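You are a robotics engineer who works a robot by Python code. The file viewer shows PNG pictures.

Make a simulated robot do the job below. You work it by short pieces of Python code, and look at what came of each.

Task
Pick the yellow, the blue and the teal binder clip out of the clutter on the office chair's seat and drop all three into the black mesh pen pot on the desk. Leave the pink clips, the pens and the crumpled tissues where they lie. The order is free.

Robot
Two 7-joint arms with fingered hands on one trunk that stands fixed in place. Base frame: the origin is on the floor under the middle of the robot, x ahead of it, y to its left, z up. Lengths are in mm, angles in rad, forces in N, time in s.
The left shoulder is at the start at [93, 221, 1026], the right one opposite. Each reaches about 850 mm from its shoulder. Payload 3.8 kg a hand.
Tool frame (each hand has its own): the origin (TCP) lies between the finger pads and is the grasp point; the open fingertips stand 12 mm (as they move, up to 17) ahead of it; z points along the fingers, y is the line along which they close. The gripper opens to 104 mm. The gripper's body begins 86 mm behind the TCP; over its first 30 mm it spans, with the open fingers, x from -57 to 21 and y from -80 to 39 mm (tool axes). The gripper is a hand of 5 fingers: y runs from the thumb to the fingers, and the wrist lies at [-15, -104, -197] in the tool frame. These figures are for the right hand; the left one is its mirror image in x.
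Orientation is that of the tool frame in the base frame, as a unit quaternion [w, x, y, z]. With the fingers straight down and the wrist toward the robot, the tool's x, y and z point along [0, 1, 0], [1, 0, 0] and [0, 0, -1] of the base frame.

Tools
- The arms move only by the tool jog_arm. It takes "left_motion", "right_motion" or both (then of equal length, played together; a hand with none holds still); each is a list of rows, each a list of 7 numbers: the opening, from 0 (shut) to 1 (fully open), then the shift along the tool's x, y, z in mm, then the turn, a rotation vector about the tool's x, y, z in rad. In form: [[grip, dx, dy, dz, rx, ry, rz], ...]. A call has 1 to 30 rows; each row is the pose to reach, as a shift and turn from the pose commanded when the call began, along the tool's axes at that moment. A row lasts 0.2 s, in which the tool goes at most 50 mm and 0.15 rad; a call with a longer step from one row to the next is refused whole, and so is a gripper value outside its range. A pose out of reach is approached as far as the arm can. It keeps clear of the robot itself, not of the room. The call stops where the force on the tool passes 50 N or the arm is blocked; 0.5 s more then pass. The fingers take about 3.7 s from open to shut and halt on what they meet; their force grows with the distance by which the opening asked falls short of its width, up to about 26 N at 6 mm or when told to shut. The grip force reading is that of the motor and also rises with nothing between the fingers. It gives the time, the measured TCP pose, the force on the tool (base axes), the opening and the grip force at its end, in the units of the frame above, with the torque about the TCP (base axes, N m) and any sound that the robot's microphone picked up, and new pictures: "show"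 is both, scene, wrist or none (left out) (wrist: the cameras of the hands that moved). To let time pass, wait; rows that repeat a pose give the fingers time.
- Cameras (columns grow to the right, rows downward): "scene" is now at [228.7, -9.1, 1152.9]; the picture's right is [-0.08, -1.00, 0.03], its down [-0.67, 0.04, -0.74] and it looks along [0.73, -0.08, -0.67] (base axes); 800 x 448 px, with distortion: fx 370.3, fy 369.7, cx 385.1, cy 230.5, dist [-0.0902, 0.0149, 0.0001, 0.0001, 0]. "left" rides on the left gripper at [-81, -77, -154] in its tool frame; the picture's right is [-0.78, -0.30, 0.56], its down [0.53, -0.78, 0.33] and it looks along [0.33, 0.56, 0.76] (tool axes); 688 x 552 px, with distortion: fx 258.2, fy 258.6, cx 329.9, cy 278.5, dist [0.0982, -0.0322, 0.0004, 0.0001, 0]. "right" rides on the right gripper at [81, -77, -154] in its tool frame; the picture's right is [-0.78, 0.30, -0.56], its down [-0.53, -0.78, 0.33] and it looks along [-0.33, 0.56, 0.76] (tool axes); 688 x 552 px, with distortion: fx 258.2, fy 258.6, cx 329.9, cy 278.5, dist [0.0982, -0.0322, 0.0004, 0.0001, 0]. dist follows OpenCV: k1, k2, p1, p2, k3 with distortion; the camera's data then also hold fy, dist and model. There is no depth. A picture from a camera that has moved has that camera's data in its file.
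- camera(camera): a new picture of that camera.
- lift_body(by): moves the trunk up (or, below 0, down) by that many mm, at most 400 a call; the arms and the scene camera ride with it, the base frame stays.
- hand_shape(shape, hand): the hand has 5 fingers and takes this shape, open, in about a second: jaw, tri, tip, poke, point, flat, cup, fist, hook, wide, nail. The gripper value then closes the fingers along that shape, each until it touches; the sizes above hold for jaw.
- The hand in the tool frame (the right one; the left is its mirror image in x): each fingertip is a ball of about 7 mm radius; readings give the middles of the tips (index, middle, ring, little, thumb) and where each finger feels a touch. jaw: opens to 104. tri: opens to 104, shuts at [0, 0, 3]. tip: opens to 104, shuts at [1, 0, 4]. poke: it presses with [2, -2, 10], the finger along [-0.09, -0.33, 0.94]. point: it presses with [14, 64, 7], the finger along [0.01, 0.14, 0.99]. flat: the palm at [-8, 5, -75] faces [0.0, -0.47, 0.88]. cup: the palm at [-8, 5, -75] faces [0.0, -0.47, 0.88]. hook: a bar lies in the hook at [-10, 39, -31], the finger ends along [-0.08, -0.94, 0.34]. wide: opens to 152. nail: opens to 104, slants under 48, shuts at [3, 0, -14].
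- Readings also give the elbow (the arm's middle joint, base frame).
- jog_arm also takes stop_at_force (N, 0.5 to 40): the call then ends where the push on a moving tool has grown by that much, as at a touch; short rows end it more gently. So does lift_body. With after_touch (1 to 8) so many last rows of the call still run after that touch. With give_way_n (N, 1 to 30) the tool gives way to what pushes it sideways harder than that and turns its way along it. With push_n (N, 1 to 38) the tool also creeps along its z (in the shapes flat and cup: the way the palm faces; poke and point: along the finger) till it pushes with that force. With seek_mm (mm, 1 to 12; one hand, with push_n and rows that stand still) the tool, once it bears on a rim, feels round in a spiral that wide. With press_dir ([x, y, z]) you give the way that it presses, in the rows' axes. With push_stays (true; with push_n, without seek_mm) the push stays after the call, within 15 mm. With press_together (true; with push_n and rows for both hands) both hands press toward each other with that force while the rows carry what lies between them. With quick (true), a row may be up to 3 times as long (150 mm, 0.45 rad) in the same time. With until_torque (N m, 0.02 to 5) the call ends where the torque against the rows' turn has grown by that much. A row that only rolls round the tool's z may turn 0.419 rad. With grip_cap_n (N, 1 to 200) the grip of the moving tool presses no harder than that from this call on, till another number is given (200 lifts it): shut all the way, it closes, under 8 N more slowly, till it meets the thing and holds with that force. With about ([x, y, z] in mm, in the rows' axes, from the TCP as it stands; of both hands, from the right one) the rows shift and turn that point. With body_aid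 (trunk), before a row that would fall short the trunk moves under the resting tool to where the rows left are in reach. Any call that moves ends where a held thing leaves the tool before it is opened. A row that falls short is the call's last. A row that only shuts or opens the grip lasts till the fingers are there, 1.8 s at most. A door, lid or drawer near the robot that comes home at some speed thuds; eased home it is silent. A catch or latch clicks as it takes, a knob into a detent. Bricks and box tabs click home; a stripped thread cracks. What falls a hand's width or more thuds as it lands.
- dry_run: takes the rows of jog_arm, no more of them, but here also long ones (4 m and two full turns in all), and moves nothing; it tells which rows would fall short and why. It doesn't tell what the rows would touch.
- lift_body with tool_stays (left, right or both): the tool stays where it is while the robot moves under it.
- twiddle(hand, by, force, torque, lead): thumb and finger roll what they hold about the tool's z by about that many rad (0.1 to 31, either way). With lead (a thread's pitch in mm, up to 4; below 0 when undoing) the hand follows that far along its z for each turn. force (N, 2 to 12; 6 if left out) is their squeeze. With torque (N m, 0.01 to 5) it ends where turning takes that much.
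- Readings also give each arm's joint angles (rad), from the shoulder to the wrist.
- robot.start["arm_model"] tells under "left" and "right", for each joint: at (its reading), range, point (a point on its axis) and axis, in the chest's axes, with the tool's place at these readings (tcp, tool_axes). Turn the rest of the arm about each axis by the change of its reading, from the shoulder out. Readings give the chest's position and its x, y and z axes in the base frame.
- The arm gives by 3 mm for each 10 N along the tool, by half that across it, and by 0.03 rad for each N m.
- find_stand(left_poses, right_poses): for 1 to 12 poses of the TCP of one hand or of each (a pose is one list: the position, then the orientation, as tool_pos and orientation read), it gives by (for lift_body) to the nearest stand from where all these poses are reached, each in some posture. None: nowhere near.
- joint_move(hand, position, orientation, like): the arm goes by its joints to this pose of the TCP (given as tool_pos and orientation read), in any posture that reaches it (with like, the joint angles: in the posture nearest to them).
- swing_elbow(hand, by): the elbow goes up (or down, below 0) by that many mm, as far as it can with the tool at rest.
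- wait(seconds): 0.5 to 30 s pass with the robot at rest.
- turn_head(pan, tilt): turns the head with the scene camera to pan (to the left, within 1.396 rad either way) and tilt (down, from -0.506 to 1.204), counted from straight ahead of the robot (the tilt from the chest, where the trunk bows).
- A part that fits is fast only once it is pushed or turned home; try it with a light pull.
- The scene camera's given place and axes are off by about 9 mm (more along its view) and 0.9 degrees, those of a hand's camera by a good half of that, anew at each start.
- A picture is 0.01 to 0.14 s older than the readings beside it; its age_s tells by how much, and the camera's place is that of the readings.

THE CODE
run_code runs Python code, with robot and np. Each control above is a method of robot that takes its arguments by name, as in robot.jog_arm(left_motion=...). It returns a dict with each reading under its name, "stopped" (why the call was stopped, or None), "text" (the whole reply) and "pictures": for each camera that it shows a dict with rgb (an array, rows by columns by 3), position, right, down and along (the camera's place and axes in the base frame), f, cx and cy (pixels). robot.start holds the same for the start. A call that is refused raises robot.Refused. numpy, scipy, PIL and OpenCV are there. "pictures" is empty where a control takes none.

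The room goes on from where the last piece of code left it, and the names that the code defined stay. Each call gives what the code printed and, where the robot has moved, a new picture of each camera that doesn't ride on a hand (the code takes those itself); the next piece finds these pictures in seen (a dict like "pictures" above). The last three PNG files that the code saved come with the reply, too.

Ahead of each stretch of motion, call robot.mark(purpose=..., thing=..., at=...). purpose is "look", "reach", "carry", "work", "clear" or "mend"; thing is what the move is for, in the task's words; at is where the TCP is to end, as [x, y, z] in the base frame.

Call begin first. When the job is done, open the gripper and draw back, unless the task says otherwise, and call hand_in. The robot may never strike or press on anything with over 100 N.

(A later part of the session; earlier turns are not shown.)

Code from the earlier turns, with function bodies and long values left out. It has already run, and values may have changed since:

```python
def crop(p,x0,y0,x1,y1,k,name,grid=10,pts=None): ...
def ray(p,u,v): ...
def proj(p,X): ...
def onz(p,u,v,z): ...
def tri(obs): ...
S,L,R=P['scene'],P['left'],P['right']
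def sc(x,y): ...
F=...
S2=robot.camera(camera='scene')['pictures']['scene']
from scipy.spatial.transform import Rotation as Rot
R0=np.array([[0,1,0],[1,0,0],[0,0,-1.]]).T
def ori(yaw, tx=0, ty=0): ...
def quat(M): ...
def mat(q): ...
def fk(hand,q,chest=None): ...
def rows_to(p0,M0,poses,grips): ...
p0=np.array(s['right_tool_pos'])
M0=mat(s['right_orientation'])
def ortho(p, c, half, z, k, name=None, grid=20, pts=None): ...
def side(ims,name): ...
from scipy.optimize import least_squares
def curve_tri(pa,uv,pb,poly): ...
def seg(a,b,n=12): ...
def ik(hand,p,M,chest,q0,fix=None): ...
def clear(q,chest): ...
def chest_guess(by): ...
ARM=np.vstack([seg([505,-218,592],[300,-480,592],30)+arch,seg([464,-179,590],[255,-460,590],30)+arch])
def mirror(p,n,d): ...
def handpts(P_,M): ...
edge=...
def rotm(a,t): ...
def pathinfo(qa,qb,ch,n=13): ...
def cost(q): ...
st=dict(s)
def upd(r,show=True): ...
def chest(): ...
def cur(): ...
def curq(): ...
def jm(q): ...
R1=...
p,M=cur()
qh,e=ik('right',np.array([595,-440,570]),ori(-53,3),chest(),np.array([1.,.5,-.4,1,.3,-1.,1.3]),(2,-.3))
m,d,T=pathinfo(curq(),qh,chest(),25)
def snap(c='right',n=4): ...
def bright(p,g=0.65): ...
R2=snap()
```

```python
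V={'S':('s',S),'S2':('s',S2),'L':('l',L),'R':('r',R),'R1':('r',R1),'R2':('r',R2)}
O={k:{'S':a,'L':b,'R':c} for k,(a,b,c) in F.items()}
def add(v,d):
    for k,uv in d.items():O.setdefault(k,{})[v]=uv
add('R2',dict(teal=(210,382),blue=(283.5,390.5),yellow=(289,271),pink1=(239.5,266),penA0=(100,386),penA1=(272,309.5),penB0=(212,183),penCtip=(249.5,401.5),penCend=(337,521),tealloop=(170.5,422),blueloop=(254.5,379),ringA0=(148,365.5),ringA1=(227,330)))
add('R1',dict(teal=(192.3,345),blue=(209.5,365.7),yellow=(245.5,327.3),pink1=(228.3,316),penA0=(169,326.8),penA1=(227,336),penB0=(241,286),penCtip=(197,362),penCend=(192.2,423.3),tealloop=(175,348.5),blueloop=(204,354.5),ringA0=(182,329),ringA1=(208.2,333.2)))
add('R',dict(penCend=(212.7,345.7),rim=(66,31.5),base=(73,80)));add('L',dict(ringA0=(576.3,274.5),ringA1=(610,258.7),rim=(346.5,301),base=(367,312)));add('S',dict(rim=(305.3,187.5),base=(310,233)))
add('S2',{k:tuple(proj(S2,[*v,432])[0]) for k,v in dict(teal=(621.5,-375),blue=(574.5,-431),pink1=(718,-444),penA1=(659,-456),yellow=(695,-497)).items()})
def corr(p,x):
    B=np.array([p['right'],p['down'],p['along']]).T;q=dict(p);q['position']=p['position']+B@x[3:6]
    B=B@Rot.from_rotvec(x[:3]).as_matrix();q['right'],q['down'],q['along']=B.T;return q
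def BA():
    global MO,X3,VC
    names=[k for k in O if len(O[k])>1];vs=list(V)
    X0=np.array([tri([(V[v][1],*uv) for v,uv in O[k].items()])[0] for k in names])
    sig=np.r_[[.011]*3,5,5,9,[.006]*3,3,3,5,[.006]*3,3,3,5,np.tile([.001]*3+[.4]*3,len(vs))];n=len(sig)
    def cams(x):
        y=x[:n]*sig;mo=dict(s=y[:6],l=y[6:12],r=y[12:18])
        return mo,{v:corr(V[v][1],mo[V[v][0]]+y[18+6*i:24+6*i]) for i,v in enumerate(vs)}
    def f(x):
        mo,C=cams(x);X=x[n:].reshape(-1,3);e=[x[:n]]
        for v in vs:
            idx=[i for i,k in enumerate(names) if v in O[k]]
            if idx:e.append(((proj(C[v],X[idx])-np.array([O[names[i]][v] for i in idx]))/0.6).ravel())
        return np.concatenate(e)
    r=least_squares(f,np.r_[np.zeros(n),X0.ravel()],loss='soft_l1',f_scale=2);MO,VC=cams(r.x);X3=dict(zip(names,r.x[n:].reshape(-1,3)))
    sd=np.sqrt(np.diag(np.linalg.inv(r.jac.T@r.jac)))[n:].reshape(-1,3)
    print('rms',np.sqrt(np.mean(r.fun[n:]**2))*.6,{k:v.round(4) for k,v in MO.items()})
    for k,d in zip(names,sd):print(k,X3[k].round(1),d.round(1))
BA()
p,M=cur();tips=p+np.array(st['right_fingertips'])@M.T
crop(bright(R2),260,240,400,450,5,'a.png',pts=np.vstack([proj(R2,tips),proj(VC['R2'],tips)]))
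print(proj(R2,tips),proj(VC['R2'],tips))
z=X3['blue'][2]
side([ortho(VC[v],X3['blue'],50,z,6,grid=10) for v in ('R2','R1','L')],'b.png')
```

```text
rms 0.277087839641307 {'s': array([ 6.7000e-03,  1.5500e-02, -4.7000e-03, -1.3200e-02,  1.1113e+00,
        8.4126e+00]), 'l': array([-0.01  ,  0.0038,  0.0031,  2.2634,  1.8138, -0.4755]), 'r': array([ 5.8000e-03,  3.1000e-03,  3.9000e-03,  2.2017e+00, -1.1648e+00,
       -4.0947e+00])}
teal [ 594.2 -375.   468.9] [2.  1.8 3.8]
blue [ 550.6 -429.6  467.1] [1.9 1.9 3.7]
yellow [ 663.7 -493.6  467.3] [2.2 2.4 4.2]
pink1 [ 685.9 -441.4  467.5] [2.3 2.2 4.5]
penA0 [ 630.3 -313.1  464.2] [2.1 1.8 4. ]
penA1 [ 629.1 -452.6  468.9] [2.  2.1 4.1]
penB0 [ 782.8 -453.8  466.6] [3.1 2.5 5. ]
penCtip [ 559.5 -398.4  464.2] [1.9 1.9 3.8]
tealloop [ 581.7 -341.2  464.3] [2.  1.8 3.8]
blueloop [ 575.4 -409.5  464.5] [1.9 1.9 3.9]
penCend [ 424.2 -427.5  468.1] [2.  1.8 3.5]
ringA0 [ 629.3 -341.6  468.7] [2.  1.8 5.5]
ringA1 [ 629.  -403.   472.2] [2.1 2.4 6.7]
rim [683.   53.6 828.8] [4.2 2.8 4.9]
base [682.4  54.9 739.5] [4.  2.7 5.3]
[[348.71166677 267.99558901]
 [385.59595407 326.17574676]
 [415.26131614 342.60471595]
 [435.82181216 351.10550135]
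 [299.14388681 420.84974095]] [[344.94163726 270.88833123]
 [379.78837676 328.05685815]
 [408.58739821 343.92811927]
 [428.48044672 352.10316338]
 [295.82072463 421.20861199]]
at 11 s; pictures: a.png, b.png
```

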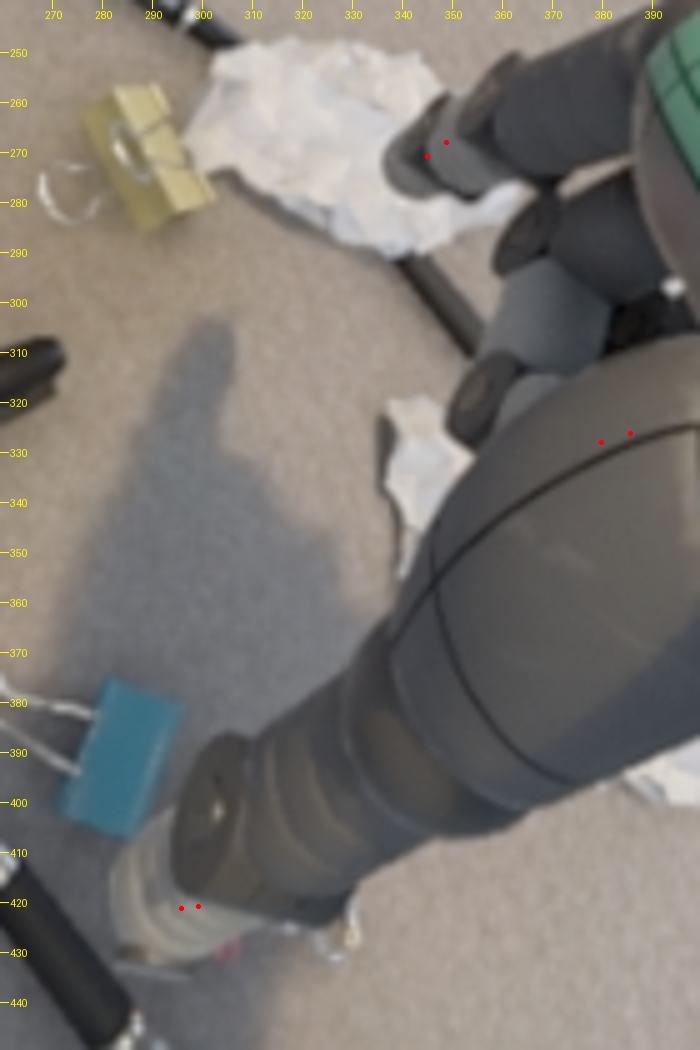

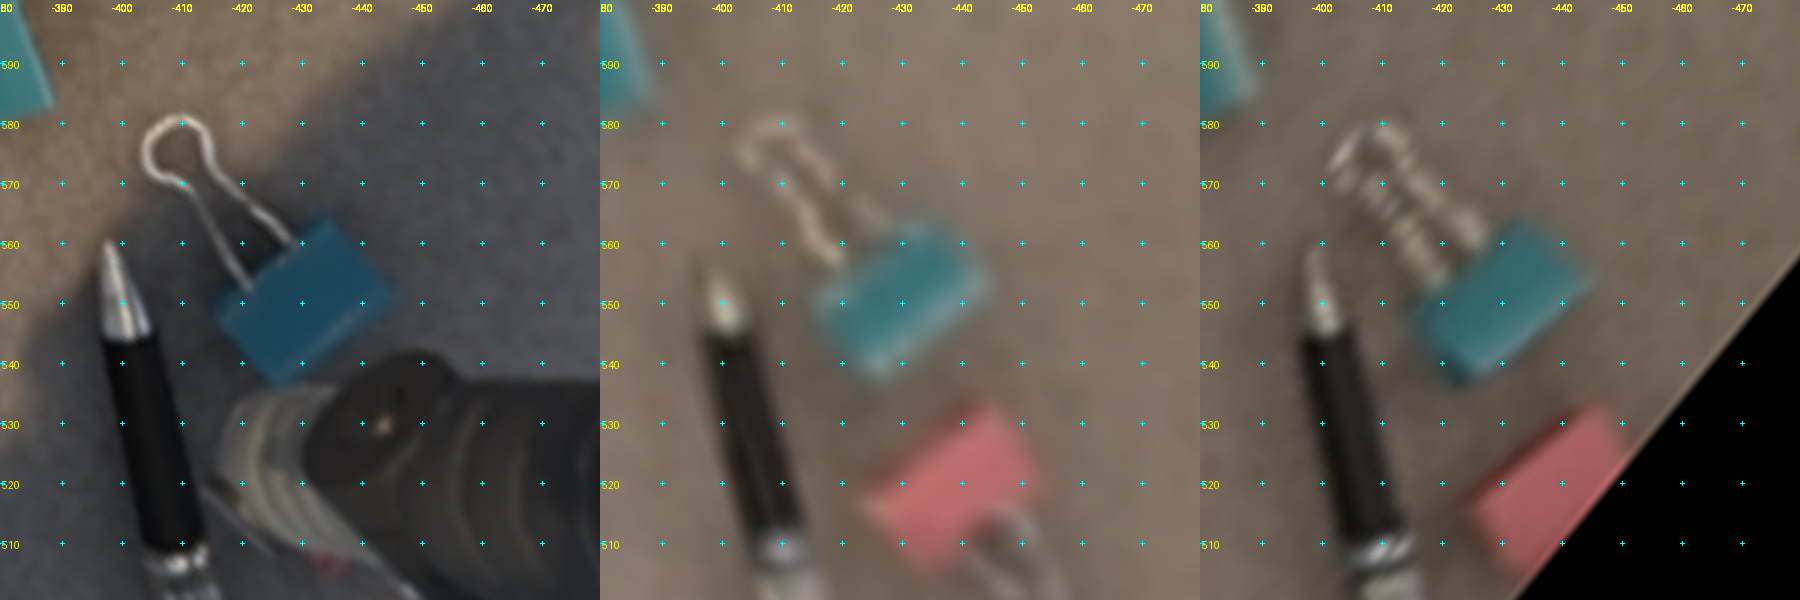

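```python
inn=[curve_tri(VC['R'],uv,VC['R1'],[(83,381),(100,401),(120,423),(140,444),(160,465),(180,488),(200,515),(206,528)]) for uv in [(159,267),(162,275),(167,290),(178,322),(192,355),(207,384),(211,405)]]
out=[curve_tri(VC['R'],uv,VC['R1'],[(37,408),(42,418),(70,449),(100,482),(130,513),(160,537),(193,550)]) for uv in [(127,270),(137,297),(152,335),(172,382),(185,404),(200,423)]]
print(inn,out,sep='\n')
print([curve_tri(VC['R1'],uv,VC['S2'],[(228,305),(280,304),(340,304),(400,306),(432,310)]) for uv in [(83,381),(100,401),(120,423),(140,444),(160,465),(180,488),(200,515)]])
print('back',[curve_tri(VC['R1'],uv,VC['R'],[(208,388),(225,412),(245,436),(268,455),(300,476)]) for uv in [(200,510),(212,532),(222,550)]])
print('desk',tri([(VC['S2'],93,305),(VC['R'],82,181),(VC['L'],471,362),(VC['S'],405,318)]))
```

```text
[(array([ 494.9, -225.7,  612. ]), 0.0), (array([ 482.2, -240.2,  611.5]), 0.1), (array([ 459.5, -266.3,  606.5]), 0.0), (array([ 412.2, -323. ,  592.7]), 0.2), (array([ 362.8, -385.9,  594.2]), 0.1), (array([ 319.6, -439.9,  627.8]), 0.1), (array([ 289. , -468.9,  622.8]), 0.0)]
[(array([ 454. , -189.2,  623.8]), 0.1), (array([ 413.6, -235.5,  629.3]), 0.3), (array([ 360.6, -300.2,  635.1]), 0.1), (array([ 300.7, -379.4,  631.1]), 0.0), (array([ 275.6, -422.7,  625. ]), 0.1), (array([ 255.3, -465.5,  609.6]), 3.7)]
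[(array([ 496. , -225.7,  618.2]), 3.1), (array([ 470.4, -255.1,  622.6]), 0.6), (array([ 439.3, -293.4,  625.2]), 0.1), (array([ 409.1, -331.6,  624.8]), 0.3), (array([ 377.8, -371.5,  623.1]), 0.8), (array([ 343.5, -413. ,  620.8]), 0.4), (array([ 303.6, -456.9,  619.5]), 0.3)]
back [(array([ 310.6, -454.6,  621. ]), 0.2), (array([ 294.1, -471.2,  664.5]), 0.2), (array([ 282.7, -482.7,  696.8]), 0.1)]
desk (array([516.2, -76.6, 735.2]), [1.4, 2.5, 4.2, 2.8])
at 11 s; pictures: none, as the robot has not moved
```

```python
ARM=np.vstack([seg([500,-220,615],[409,-331,628],15),seg([409,-331,628],[300,-460,622],15),seg([458,-185,622],[360,-300,635],15),seg([360,-300,635],[255,-460,620],15)])
DESK=np.vstack([seg([512,-72,738],[1100,-72,738],40),seg([512,-72,738],[512,300,738],25)])
POT=np.array([[683+45*np.cos(a),54+45*np.sin(a),z] for a in np.linspace(0,6.28,20) for z in (770,800,832)])
from scipy.spatial.transform import Slerp
def line(p1,M1,g0,g1,n,ease=True):
    p,M=cur();sl=Slerp([0,1],Rot.from_matrix([M,M1]));u=np.arange(1,n+1)/n
    ts=u*u*(3-2*u) if ease else u
    return rows_to(p,M,[(p+(np.array(p1)-p)*t,sl(min(t,1)).as_matrix()) for t in ts],[g1]*n if g0 is None else g0+(g1-g0)*u)
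def predict(p1,M1,n=8):
    p,M=cur();sl=Slerp([0,1],Rot.from_matrix([M,M1]));q=curq()
    for t in np.arange(1,n+1)/n:q,e=ik('right',p+(np.array(p1)-p)*t,sl(t).as_matrix(),chest(),q)
    return q.round(2),round(e,1),clear(q,chest())
print(predict([549,-432,460],ori(-52)))
robot.mark(purpose='reach',thing='blue binder clip',at=[549,-432,465])
upd(robot.hand_shape(shape='nail',hand='right'))
upd(robot.jog_arm(right_motion=line([549.5,-433,500],ori(-52),None,34/104,13)))
R3=snap();print(clear(curq(),chest()))
def tipsb():
    p,M=cur();return (p+np.array(st['right_fingertips'])@M.T)[[0,4]]
crop(bright(R3),200,260,420,440,5,'a.png',pts=proj(corr(R3,MO['r']),tipsb()))
crop(bright(R3),0,0,500,552,2,'b.png',20)
```

```text
(array([ 0.48,  0.54, -0.33,  1.2 , -0.05, -0.98,  1.27]), np.float64(0.0), {'elbow': [167.0, -364.0, 779.0], 'arm': 54, 'back': 112, 'cam': 115})
stopped None t 11.6 pos [595.2, -440.7, 570.3] q [0.618, 0.609, -0.272, 1.339, 0.131, -1.246, 1.101] elbow [197.9, -383.0, 803.5] F [-0.3, 0.3, 0.2] gap 103.6 gf 0.0 chest [55.5, -0.4, 1036.4]
  tips [[0.9, 57.8, 2.2], [-8.8, -3.9, -46.9], [-25.8, -6.9, -54.4], [-36.0, -7.8, -60.2], [0.1, -60.5, 1.8]] {}
stopped None t 14.4 pos [548.9, -429.7, 500.4] q [0.435, 0.59, -0.283, 1.36, 0.003, -1.089, 1.232] elbow [157.2, -379.2, 783.3] F [-0.5, -0.2, 1.1] gap 34.5 gf 0.0 chest [55.4, -0.4, 1036.5]
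  tips [[1.4, 23.8, -14.5], [-9.2, -3.0, -46.9], [-25.8, -6.9, -54.4], [-36.9, -7.5, -61.2], [0.8, -25.1, -15.1]] {"right joints allow a turn about the tool's z of": [1.396, -0.873]}
{'elbow': [156.0, -377.0, 784.0], 'arm': 86, 'back': 109, 'cam': 120}
at 14 s; pictures: scene, a.png, b.png
```

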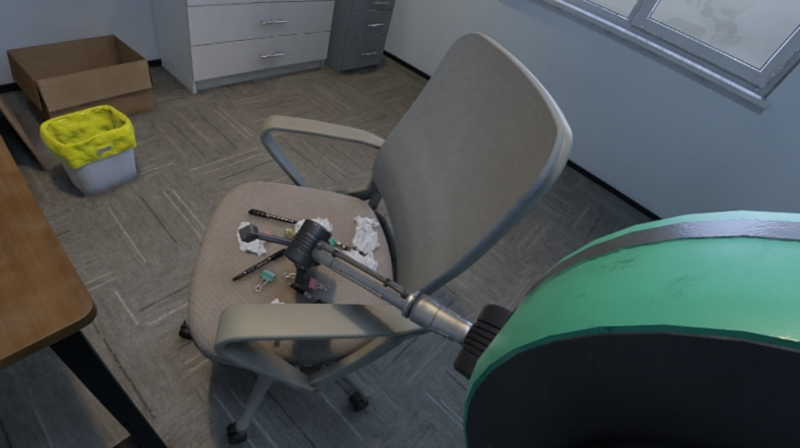

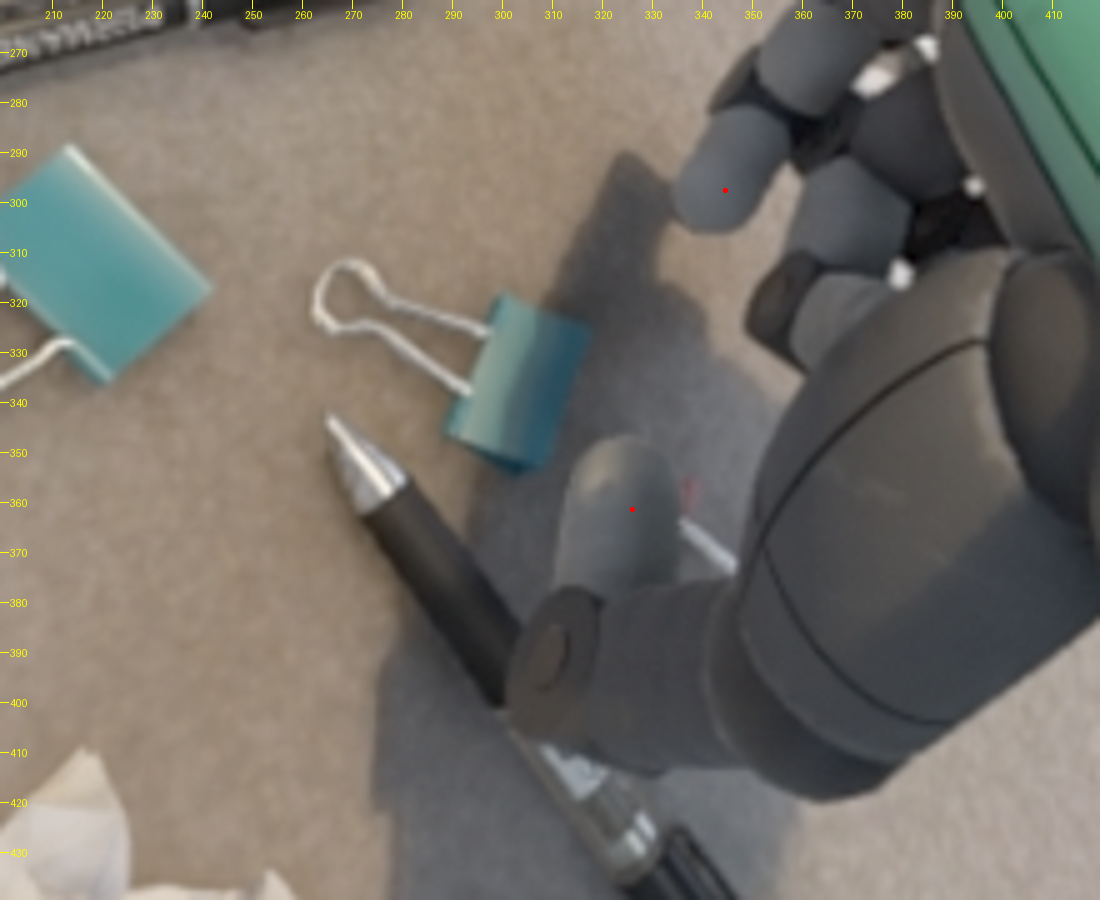

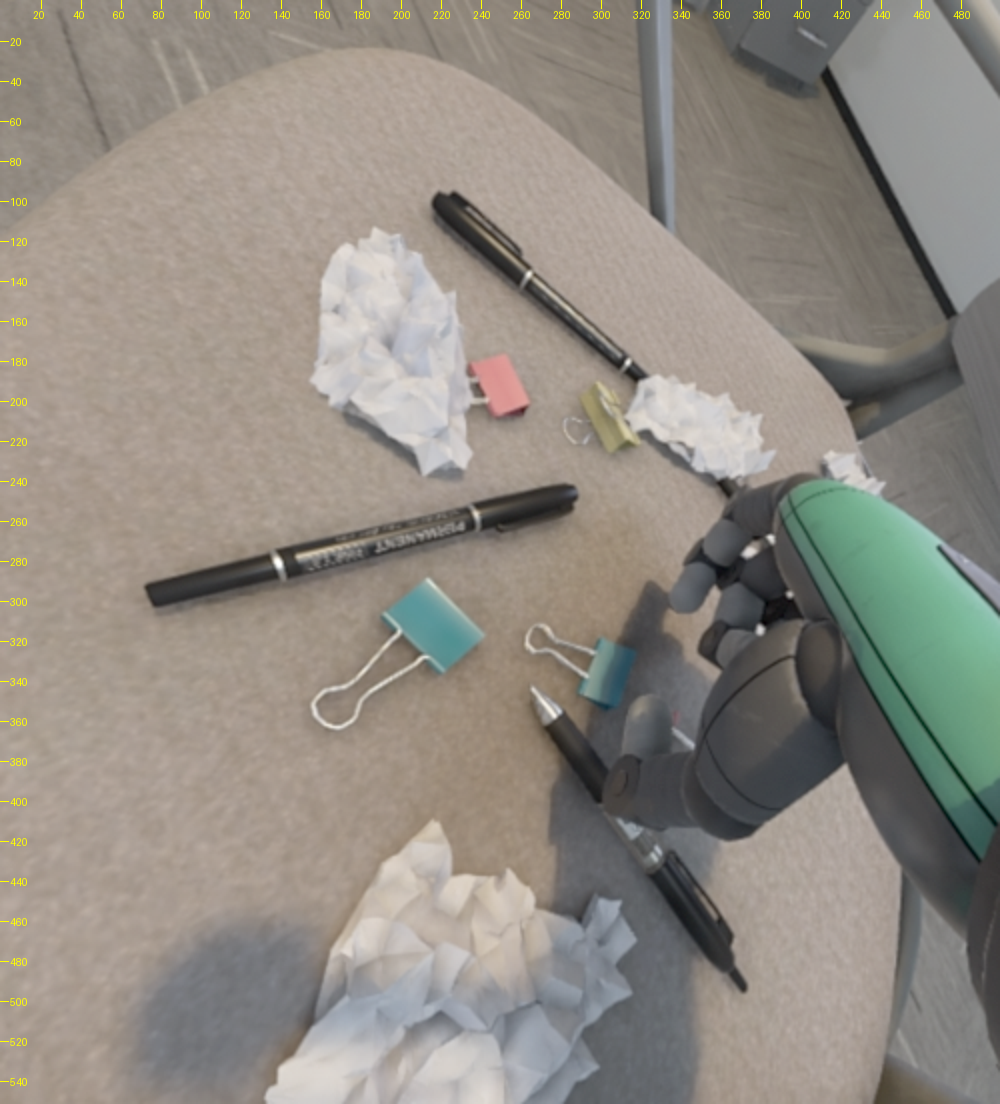

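```python
r=robot.camera(camera='right');print(r['text'],r.keys())
p,M=cur();print(M.T@(R3['position']-p),M.T@R3['along'], M0.T@(R['position']-p0),M0.T@R['along'])
V['R3']=('r',R3)
add('R3',dict(teal=(216,312.5),blue=(303.5,336),penCtip=(265,342.5),blueloop=(268.5,319),tealloop=(167,353),penA0=(73.5,297),penA1=(288,246),penB0=(217,99),penCend=(371,494),ringA0=(138.5,282.3),ringA1=(237,258.3),pink1=(249,192),yellow=(304,207.5)))
BA()
C=VC['R3']
def intool(C,u,v,x):
    o,d=ray(C,u,v);o=M.T@(o-p);d=M.T@d;return (o+d*(x-o[0])/d[0]).round(1)
print('thumb tip',intool(C,324,359.5,.8),'knuckle',intool(C,311,391,9),'index',intool(C,342.3,298.3,1.4),intool(C,346,277,9))
print('open thumb tip',intool(C,294,419,0),'knuckle',intool(C,303,402,9),'index',intool(C,344.5,271,1),intool(C,358,257,9))
z=X3['blue'][2]
side([ortho(VC[v],X3['blue'],50,z,7,grid=10,pts=[(*t[:2],7) for t in tipsb()]) for v in ('R3','R2')],'b.png')
print(tipsb())
```

```text
taken dict_keys(['stopped', 'text', 'taken', 'pictures'])
[  81.23196994  -75.65752782 -154.00897878] [-0.33415224  0.55671793  0.76046451] [  83.8  -76.5 -155.1] [-0.333   0.5559  0.7616]
rms 0.3041155851195005 {'s': array([ 7.6000e-03,  1.4700e-02, -5.2000e-03,  1.9660e-01,  8.8840e-01,
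        7.6875e+00]), 'l': array([-9.8000e-03,  3.3000e-03,  1.9000e-03,  1.7302e+00,  2.0733e+00,
       -9.4140e-01]), 'r': array([ 6.8000e-03,  4.3000e-03,  3.5000e-03,  1.9254e+00, -1.5315e+00,
       -5.3984e+00])}
teal [ 594.9 -374.6  469.1] [1.9 1.8 3.4]
blue [ 551.2 -429.5  468. ] [1.8 1.8 3.3]
yellow [ 664.9 -493.3  468.1] [2.1 2.2 3.6]
pink1 [ 686.7 -441.1  468.3] [2.1 2.  3.5]
penA0 [ 630.9 -313.1  464.6] [2.  1.7 3.4]
penA1 [ 629.5 -452.3  470.3] [2.  2.  3.5]
penB0 [ 783.8 -454.   467.1] [2.5 2.2 3.5]
penCtip [ 560.5 -398.3  465.7] [1.9 1.8 3.4]
tealloop [ 582.4 -341.1  465.1] [1.9 1.7 3.5]
blueloop [ 576.  -409.4  464.7] [1.9 1.8 3.4]
penCend [ 424.5 -427.4  467.9] [2.  1.7 3.2]
ringA0 [ 630.  -341.6  466.6] [2.  1.7 3.6]
ringA1 [ 629.7 -403.9  469.7] [2.  1.9 3.7]
rim [682.3  53.8 830.3] [4.  2.7 4.5]
base [681.9  55.1 741. ] [3.9 2.6 4.9]
thumb tip [  0.8 -23.5 -11.6] knuckle [  9.  -46.5 -23. ] index [  1.4  24.7 -11.3] [  9.   36.2 -20.6]
open thumb tip [  0.  -58.7   3.7] knuckle [  9.  -52.2 -18. ] index [ 1.  58.1  0.7] [  9.   52.1 -29. ]
[[ 564.72928483 -447.59930937  514.81174749]
 [ 534.03545349 -409.5308977   515.59580762]]
at 14 s; pictures: b.png
```

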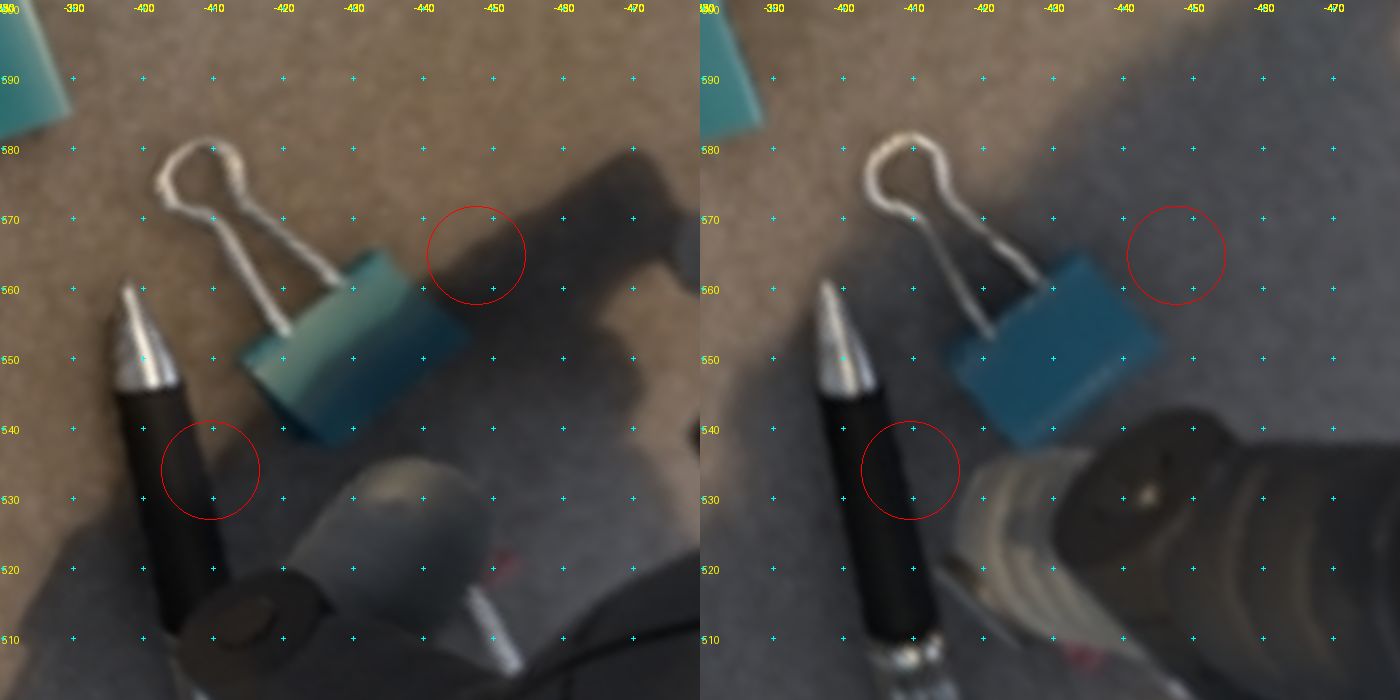

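```python
for a,b in [((253,436),(240,481)),((305,449),(279,490)),((217,410),(210,466)),((317,469),(291,503)),((315,496),(287,527)),((225,452),(216,500)),((238,516),(228,548))]:
    print(tri([(VC['R3'],*a),(VC['R2'],*b)]))
def onplane(C,u,v,X,n):
    o,d=ray(C,u,v);return (o+d*((np.array(X)-o)@n)/(d@n)).round(1)
print('mouth near',tri([(VC['R3'],288.5,346),(VC['R2'],270.7,402)]),'mouth far',tri([(VC['R3'],299.5,318.5),(VC['R2'],281,375)]))
print('top back far',tri([(VC['R3'],318,324.7),(VC['R2'],296.3,380.5),(VC['R1'],216,365.3),(VC['L'],668.5,275.5)]),'near',tri([(VC['R3'],308,352.3),(VC['R2'],286,407),(VC['R1'],206.5,371),(VC['L'],664.5,288)]))
print('teal top back',tri([(VC['R3'],213.5,288),(VC['R2'],207.3,362.7),(VC['R1'],195.5,338.3),(VC['L'],603,271.5)]),tri([(VC['R3'],242,317),(VC['R2'],230.3,384.5),(VC['R1'],196.8,350),(VC['L'],620,279)]))
print('teal mouth',tri([(VC['R3'],190,308),(VC['R2'],188.3,380.3),(VC['R1'],187.7,340),(VC['L'],597.5,279)]),tri([(VC['R3'],220.5,336.5),(VC['R2'],213,402.5),(VC['R1'],188,351),(VC['L'],613,286.3)]))
```

```text
(array([ 508.5, -369. ,  458.7]), [0.3, 0.3])
(array([ 486. , -391.1,  474.3]), [0.8, 0.8])
(array([ 537.8, -353. ,  470.7]), [0.1, 0.1])
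(array([ 464.2, -398.5,  462.2]), [0.4, 0.4])
(array([ 458.5, -386.3,  472.5]), [0.5, 0.5])
(array([ 515.3, -348.6,  473.1]), [0.1, 0.1])
(array([ 481.3, -344.6,  469.6]), [0.7, 0.7])
mouth near (array([ 549.7, -414. ,  467.7]), [0.3, 0.3]) mouth far (array([ 565.4, -434. ,  466.5]), [0.2, 0.2])
top back far (array([ 554. , -442.7,  475.2]), [0.2, 0.2, 0.6, 0.6]) near (array([ 538.1, -424.6,  471.6]), [0.5, 0.3, 0.3, 0.4])
teal top back (array([ 611.2, -377.2,  474.7]), [0.5, 0.5, 0.4, 0.7]) (array([ 584.6, -387.8,  471.9]), [0.3, 0.5, 0.8, 0.8])
teal mouth (array([ 604.7, -361.8,  466.7]), [0.6, 0.4, 1.1, 0.9]) (array([ 578.6, -370.5,  469.5]), [0.4, 0.4, 1.0, 0.6])
at 14 s; pictures: none, as the robot has not moved
```

```python
upd(robot.hand_shape(shape='tip',hand='right'))
upd(robot.jog_arm(right_motion=line([547,-433.5,489],ori(-52),None,31.5/104,8)))
R4=snap();print(clear(curq(),chest()))
p,M=cur();print(M.T@(R4['position']-p),Rot.from_matrix(ori(-52).T@M).as_rotvec())
C=corr(R4,MO['r'])
crop(bright(R4),240,260,400,410,7,'a.png',pts=proj(C,tipsb()))
ortho(bright(C),X3['blue'],40,469,9,'b.png',grid=10,pts=[(*t[:2],7) for t in tipsb()]);print(tipsb())
```

```text
stopped None t 15.3 pos [549.0, -429.4, 500.0] q [0.435, 0.588, -0.283, 1.358, 0.003, -1.089, 1.232] elbow [152.8, -376.2, 786.4] F [1.0, -0.2, 0.1] gap 94.9 gf 0.1 chest [55.5, -0.4, 1036.5]
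  tips [[0.4, 53.9, 4.1], [-9.2, -3.0, -46.9], [-25.8, -6.9, -54.4], [-36.9, -7.5, -61.2], [2.2, -58.2, 1.7]] {}
stopped None t 19.3 pos [546.0, -437.1, 489.0] q [0.438, 0.583, -0.283, 1.311, -0.002, -1.045, 1.232] elbow [157.6, -373.8, 781.4] F [0.1, -0.2, 0.2] gap 30.7 gf 0.1 chest [55.5, -0.4, 1036.5]
  tips [[-0.1, 22.8, 4.4], [-8.7, -3.9, -47.1], [-25.8, -6.9, -54.4], [-36.2, -7.9, -61.8], [0.0, -23.0, 2.9]] {"right joints allow a turn about the tool's z of": [1.222, -0.873]}
{'elbow': [157.0, -375.0, 783.0], 'arm': 77, 'back': 106, 'cam': 120}
[  82.63432764  -75.82030465 -152.60651787] [ 0.00378216  0.0013023  -0.0030454 ]
[[ 560.00730711 -455.06882329  484.51371678]
 [ 531.7809196  -419.00816214  486.18696685]]
at 19 s; pictures: scene, a.png, b.png
```

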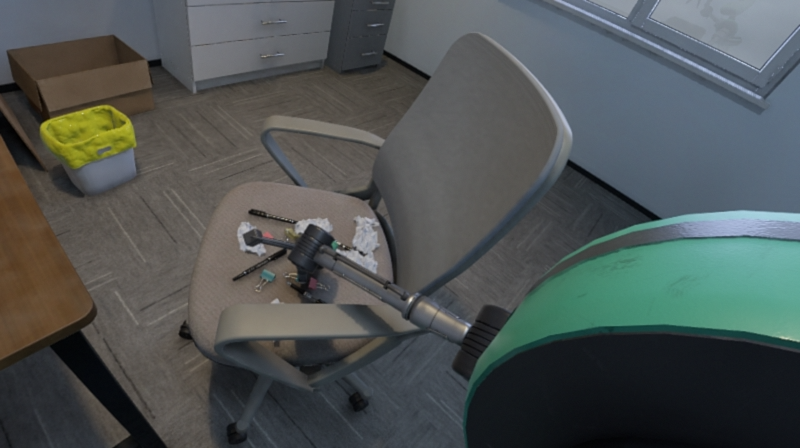

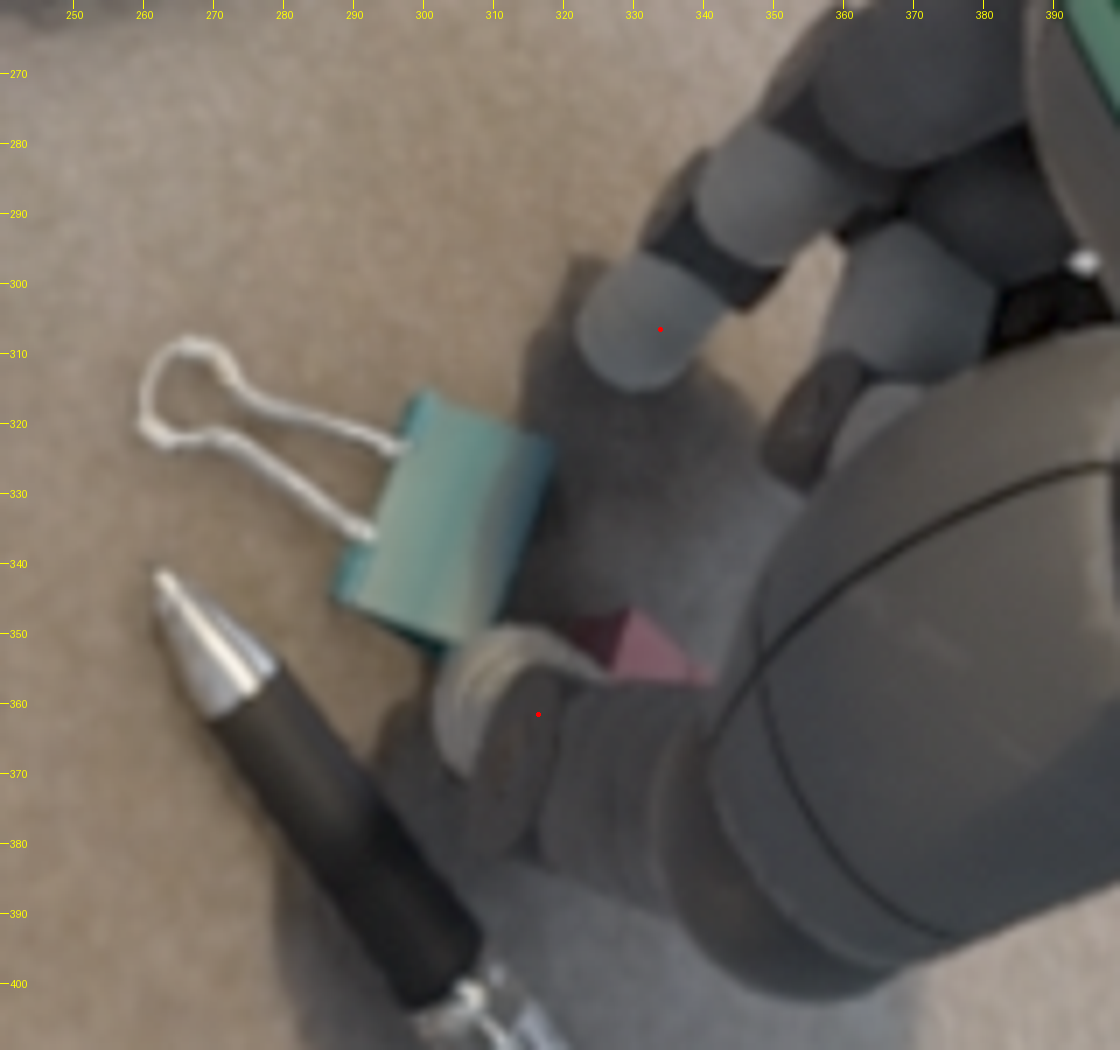

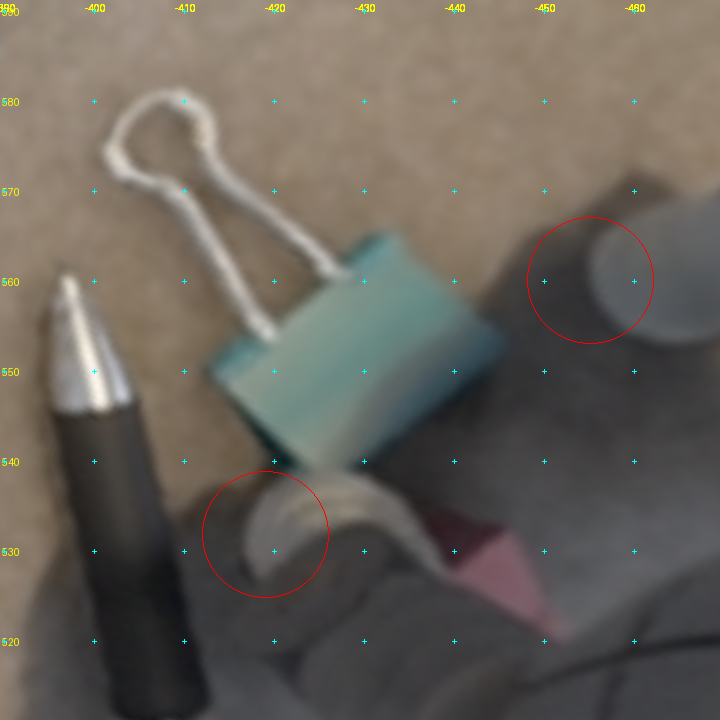

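```python
def Bc(p): 
    U,_,Vt=np.linalg.svd(np.array([p['right'],p['down'],p['along']]).T);return U@Vt
BM=R0.T@Bc(R);CM=np.array([81.6,-76.4,-154.])
def toolc(p):
    M=Bc(p)@BM.T;return p['position']-M@CM,M
TC=dict(R);TC['position']=CM;TC['right'],TC['down'],TC['along']=BM.T
TIP=[((.9,57.8,2.4),(344.5,271)),((.1,-59.6,2.2),(294,419.5)),((1.4,23.8,-14.5),(342.3,298.3)),((.8,-25.1,-15.1),(324,359.5)),((0,22.8,4.2),(330.3,307)),((0,-23,2.9),(313,360.5))]
def BA(show=None):
    global MO,X3,VC
    names=[k for k in O if len(O[k])>1];vs=list(V)
    X0=np.array([tri([(V[v][1],*uv) for v,uv in O[k].items()])[0] for k in names])
    sig=np.r_[[.011]*3,5,5,9,[.006]*3,3,3,5,[.006]*3,3,3,5,np.tile([.001]*3+[.4]*3,len(vs))];n=len(sig)
    def cams(x):
        y=x[:n]*sig;mo=dict(s=y[:6],l=y[6:12],r=y[12:18])
        return mo,{v:corr(V[v][1],mo[V[v][0]]+y[18+6*i:24+6*i]) for i,v in enumerate(vs)}
    def f(x):
        mo,C=cams(x);X=x[n:].reshape(-1,3);e=[x[:n]]
        for v in vs:
            idx=[i for i,k in enumerate(names) if v in O[k]]
            if idx:e.append(((proj(C[v],X[idx])-np.array([O[names[i]][v] for i in idx]))/0.6).ravel())
        e.append((proj(corr(TC,mo['r']),np.array([t[0] for t in TIP]))-np.array([t[1] for t in TIP])).ravel()/1.)
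        return np.concatenate(e)
    r=least_squares(f,np.r_[np.zeros(n),X0.ravel()],loss='soft_l1',f_scale=2);MO,VC=cams(r.x);X3=dict(zip(names,r.x[n:].reshape(-1,3)))
    print('rms',np.sqrt(np.mean(r.fun[n:]**2))*.6,MO['r'].round(4),r.fun[-12:].round(1))
    for k in (show or names):print(k,X3[k].round(1))
V['R4']=('r',R4);add('R4',dict(blue=(303.2,334.3),penCtip=(262,341),blueloop=(265.8,316)))
BA()
for P_ in (R2,R3,R4):print(toolc(P_)[0].round(1))
def tipsc(P_):
    p,M=toolc(P_);return (p+np.array(st['right_fingertips'])@M.T)[[0,4]]
print(tipsc(R4))
side([ortho(bright(VC[v]),X3['blue'],35,470,9,grid=10,pts=[(*t[:2],7.3) for t in tipsc(R4)]) for v in('R4','R3')],'b.png')
```

```text
rms 0.3221696674081938 [ 6.4000e-03  3.4000e-03  3.4000e-03  3.4892e+00 -1.6998e+00 -6.3860e+00] [-1.8  0.8 -0.9 -0.3  1.3 -0.6  1.   0.8  0.5 -0.8 -0.2  0.1]
teal [ 594.3 -374.9  470.7]
blue [ 550.6 -429.7  469.4]
yellow [ 664.4 -493.6  469.5]
pink1 [ 686.2 -441.4  469.8]
penA0 [ 630.3 -313.3  466.3]
penA1 [ 628.9 -452.5  471.7]
penB0 [ 783.1 -454.2  468.6]
penCtip [ 560.  -398.6  467.4]
tealloop [ 581.8 -341.3  466.7]
blueloop [ 575.4 -409.6  465.9]
penCend [ 424.  -427.7  469.4]
ringA0 [ 629.4 -341.8  468.2]
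ringA1 [ 629.1 -404.1  471.2]
rim [681.7  53.2 832. ]
base [681.2  54.5 742.8]
[ 595.2 -439.5  571.1]
[ 549.1 -430.7  500.5]
[ 546.7 -436.9  487.7]
[[ 560.6098206  -454.94974387  483.18773467]
 [ 532.52542538 -418.77806148  484.85390925]]
at 19 s; pictures: b.png
```

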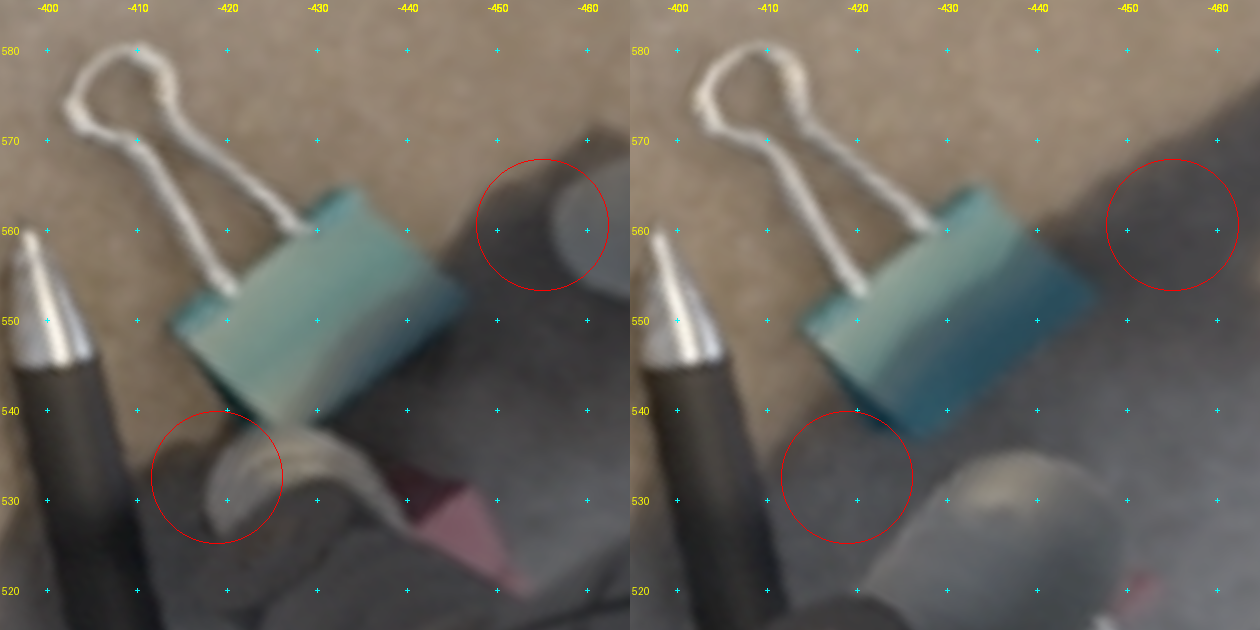

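```python
def rel(ds,g,M=None):
    M=cur()[1] if M is None else M
    return [[float(g)]+[float(v) for v in M.T@np.array(d,float)]+[0.,0.,0.] for d in ds]
g=31.5/104
upd(robot.jog_arm(right_motion=rel([(1.7,2.5,-1),(2.8,4,-3),(2.8,4,-6),(2.8,4,-9),(2.8,4,-11),(2.8,4,-12.5),(2.8,4,-14),(2.8,4,-15),(2.8,4,-16),(2.8,4,-17),(2.8,4,-18),(2.8,4,-19)],g),stop_at_force=2))
R5=snap();print(toolc(R5)[0],st['right_torque'],clear(curq(),chest()))
C=corr(R5,MO['r'])
crop(bright(R5),240,260,400,410,7,'a.png',pts=proj(C,tipsc(R5)))
ortho(bright(C),X3['blue'],40,470,9,'b.png',grid=10,pts=[(*t[:2],7) for t in tipsc(R5)])
```

```text
stopped stopped in row 8 (right hand): the force on the tool changed by as much as was asked; the commanded pose now lies on the row's line, as far along as the tool got t 21.4 pos [551.4, -432.1, 476.6] q [0.463, 0.555, -0.297, 1.257, -0.028, -1.019, 1.241] elbow [160.9, -362.6, 782.8] F [0.7, 0.7, 1.3] gap 30.7 gf 0.0 chest [55.3, -0.3, 1036.5]
  tips [[-0.1, 22.0, 4.4], [-8.7, -3.9, -47.1], [-25.8, -6.9, -54.4], [-36.2, -7.9, -61.8], [0.0, -23.0, 2.9]] {'right_touch': [[3.6, 23.9, 12.5], None, None, None, None], "right joints allow a turn about the tool's z of": [1.222, -0.873], 'stopped in row 8 (right hand)': "the force on the tool changed by as much as was asked; the commanded pose now lies on the row's line, as far along as the tool got"}
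[ 549.99352067 -431.50674616  477.99871487] [-0.04, 0.01, -0.01] {'elbow': [163.0, -368.0, 781.0], 'arm': 68, 'back': 111, 'cam': 118}
at 21 s; pictures: scene, a.png, b.png
```

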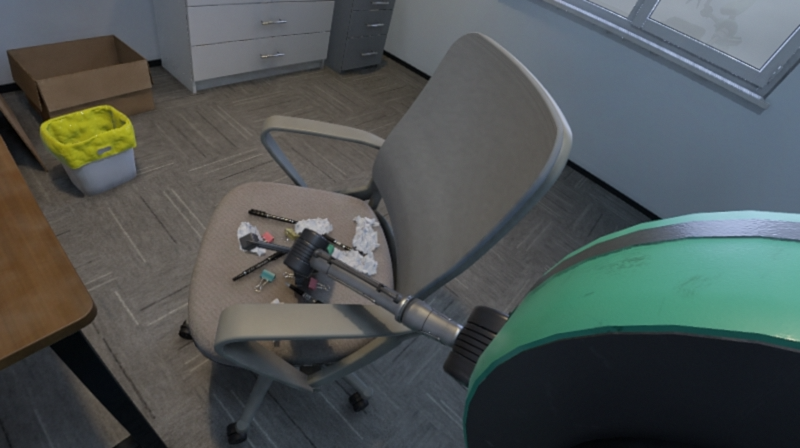

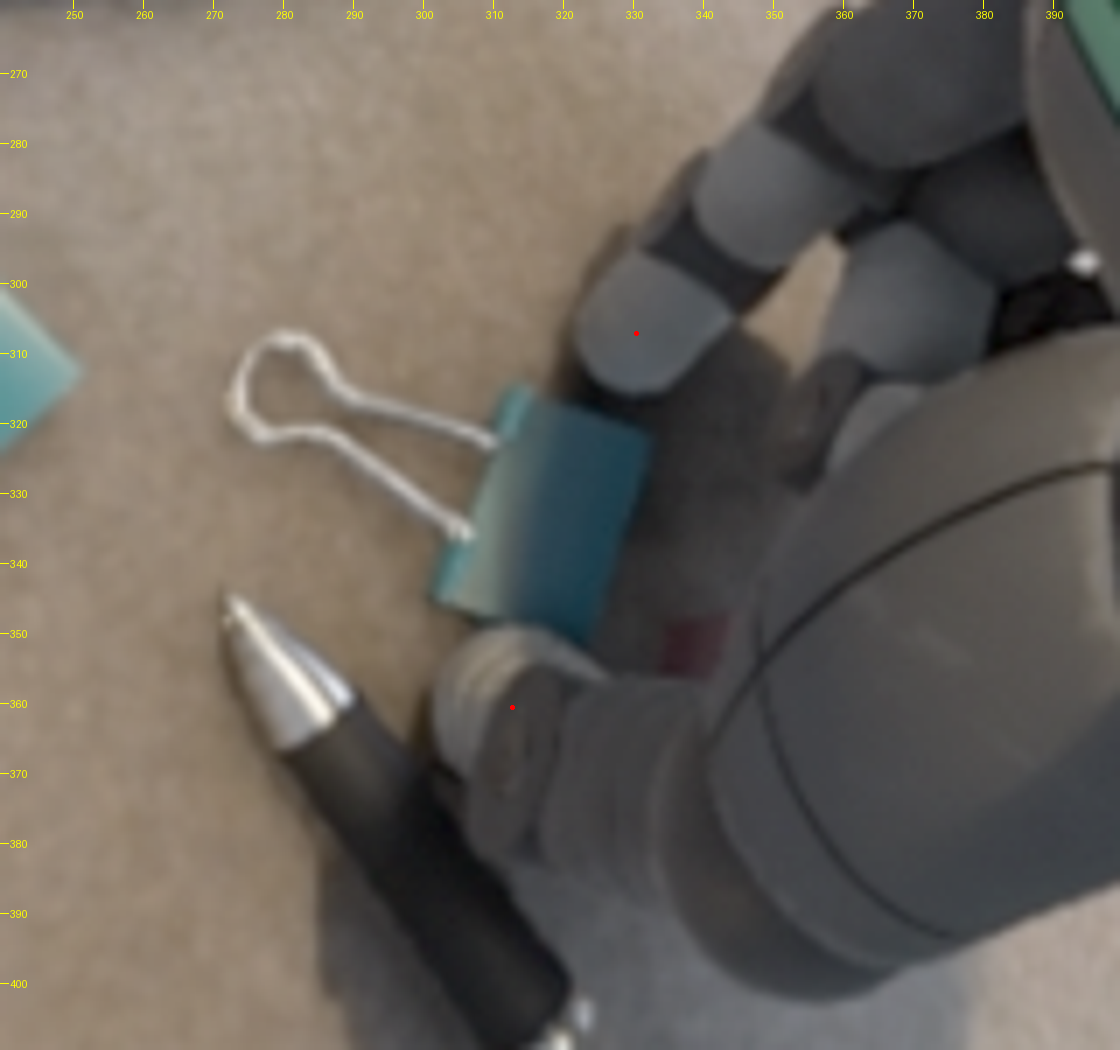

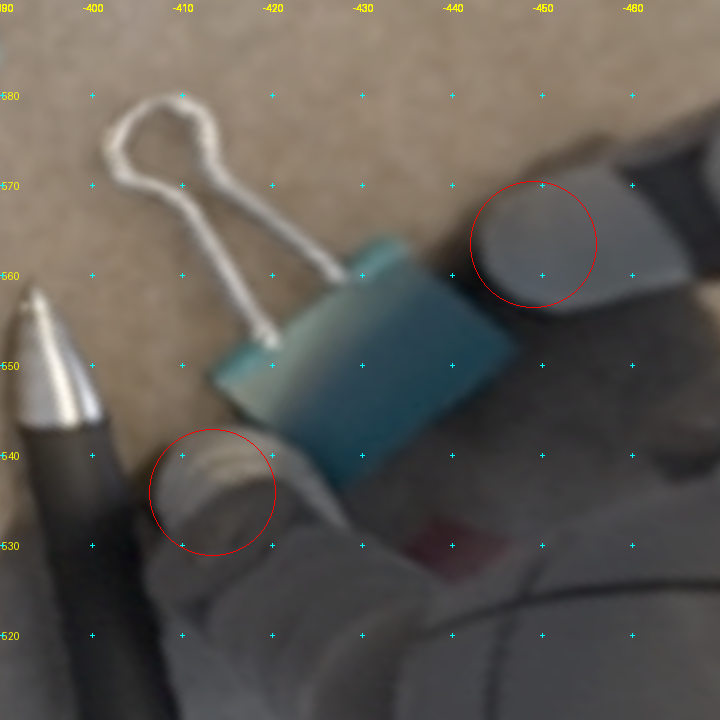

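```python
r=upd(robot.jog_arm(right_motion=rel([(0,0,0)]*3,0),grip_cap_n=6))
R6=snap(n=2)
if 19<st['right_finger_gap']<29:
    robot.mark(purpose='carry',thing='blue binder clip',at=[682,53,855])
    upd(robot.jog_arm(right_motion=rel([(0,0,3),(0,0,9),(0,0,17),(2,0,28),(8,0,42),(16,0,58),(24,0,70)],0)))
R7=snap(n=2)
crop(bright(R6),240,260,400,410,5,'a.png');crop(bright(R7),200,240,420,470,4,'b.png')
```

```text
stopped None t 23.1 pos [551.0, -432.3, 477.2] q [0.459, 0.555, -0.297, 1.262, -0.028, -1.021, 1.241] elbow [162.6, -370.0, 780.4] F [-0.1, 0.5, 0.2] gap 23.4 gf 6.3 chest [55.5, -0.4, 1036.5]
  tips [[0.5, 17.9, 4.1], [-8.2, -3.1, -55.8], [-25.3, -7.5, -63.0], [-36.5, -6.9, -68.5], [1.0, -18.0, 2.4]] {'left_mean force': [-0.04, -0.01, -0.22], 'right_mean force': [0.08, 0.04, 0.32], 'right_touch': [[0.3, 14.0, 4.4], None, None, None, [1.5, -12.8, 3.1]], "right joints allow a turn about the tool's z of": [1.222, -0.873]}
stopped None t 25.0 pos [574.3, -431.2, 547.0] q [0.508, 0.595, -0.255, 1.405, 0.044, -1.196, 1.155] elbow [173.7, -377.2, 795.3] F [-0.2, -0.2, 0.1] gap 23.4 gf 6.0 chest [55.5, -0.3, 1036.5]
  tips [[0.5, 17.9, 4.1], [-8.5, -1.7, -58.9], [-25.2, -5.3, -65.8], [-37.4, -5.2, -69.9], [1.0, -18.0, 2.4]] {'right_touch': [[-0.3, 13.5, 3.5], None, None, None, [2.0, -12.2, 3.6]], "right joints allow a turn about the tool's z of": [1.396, -2.094]}
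at 25 s; pictures: scene, a.png, b.png
```

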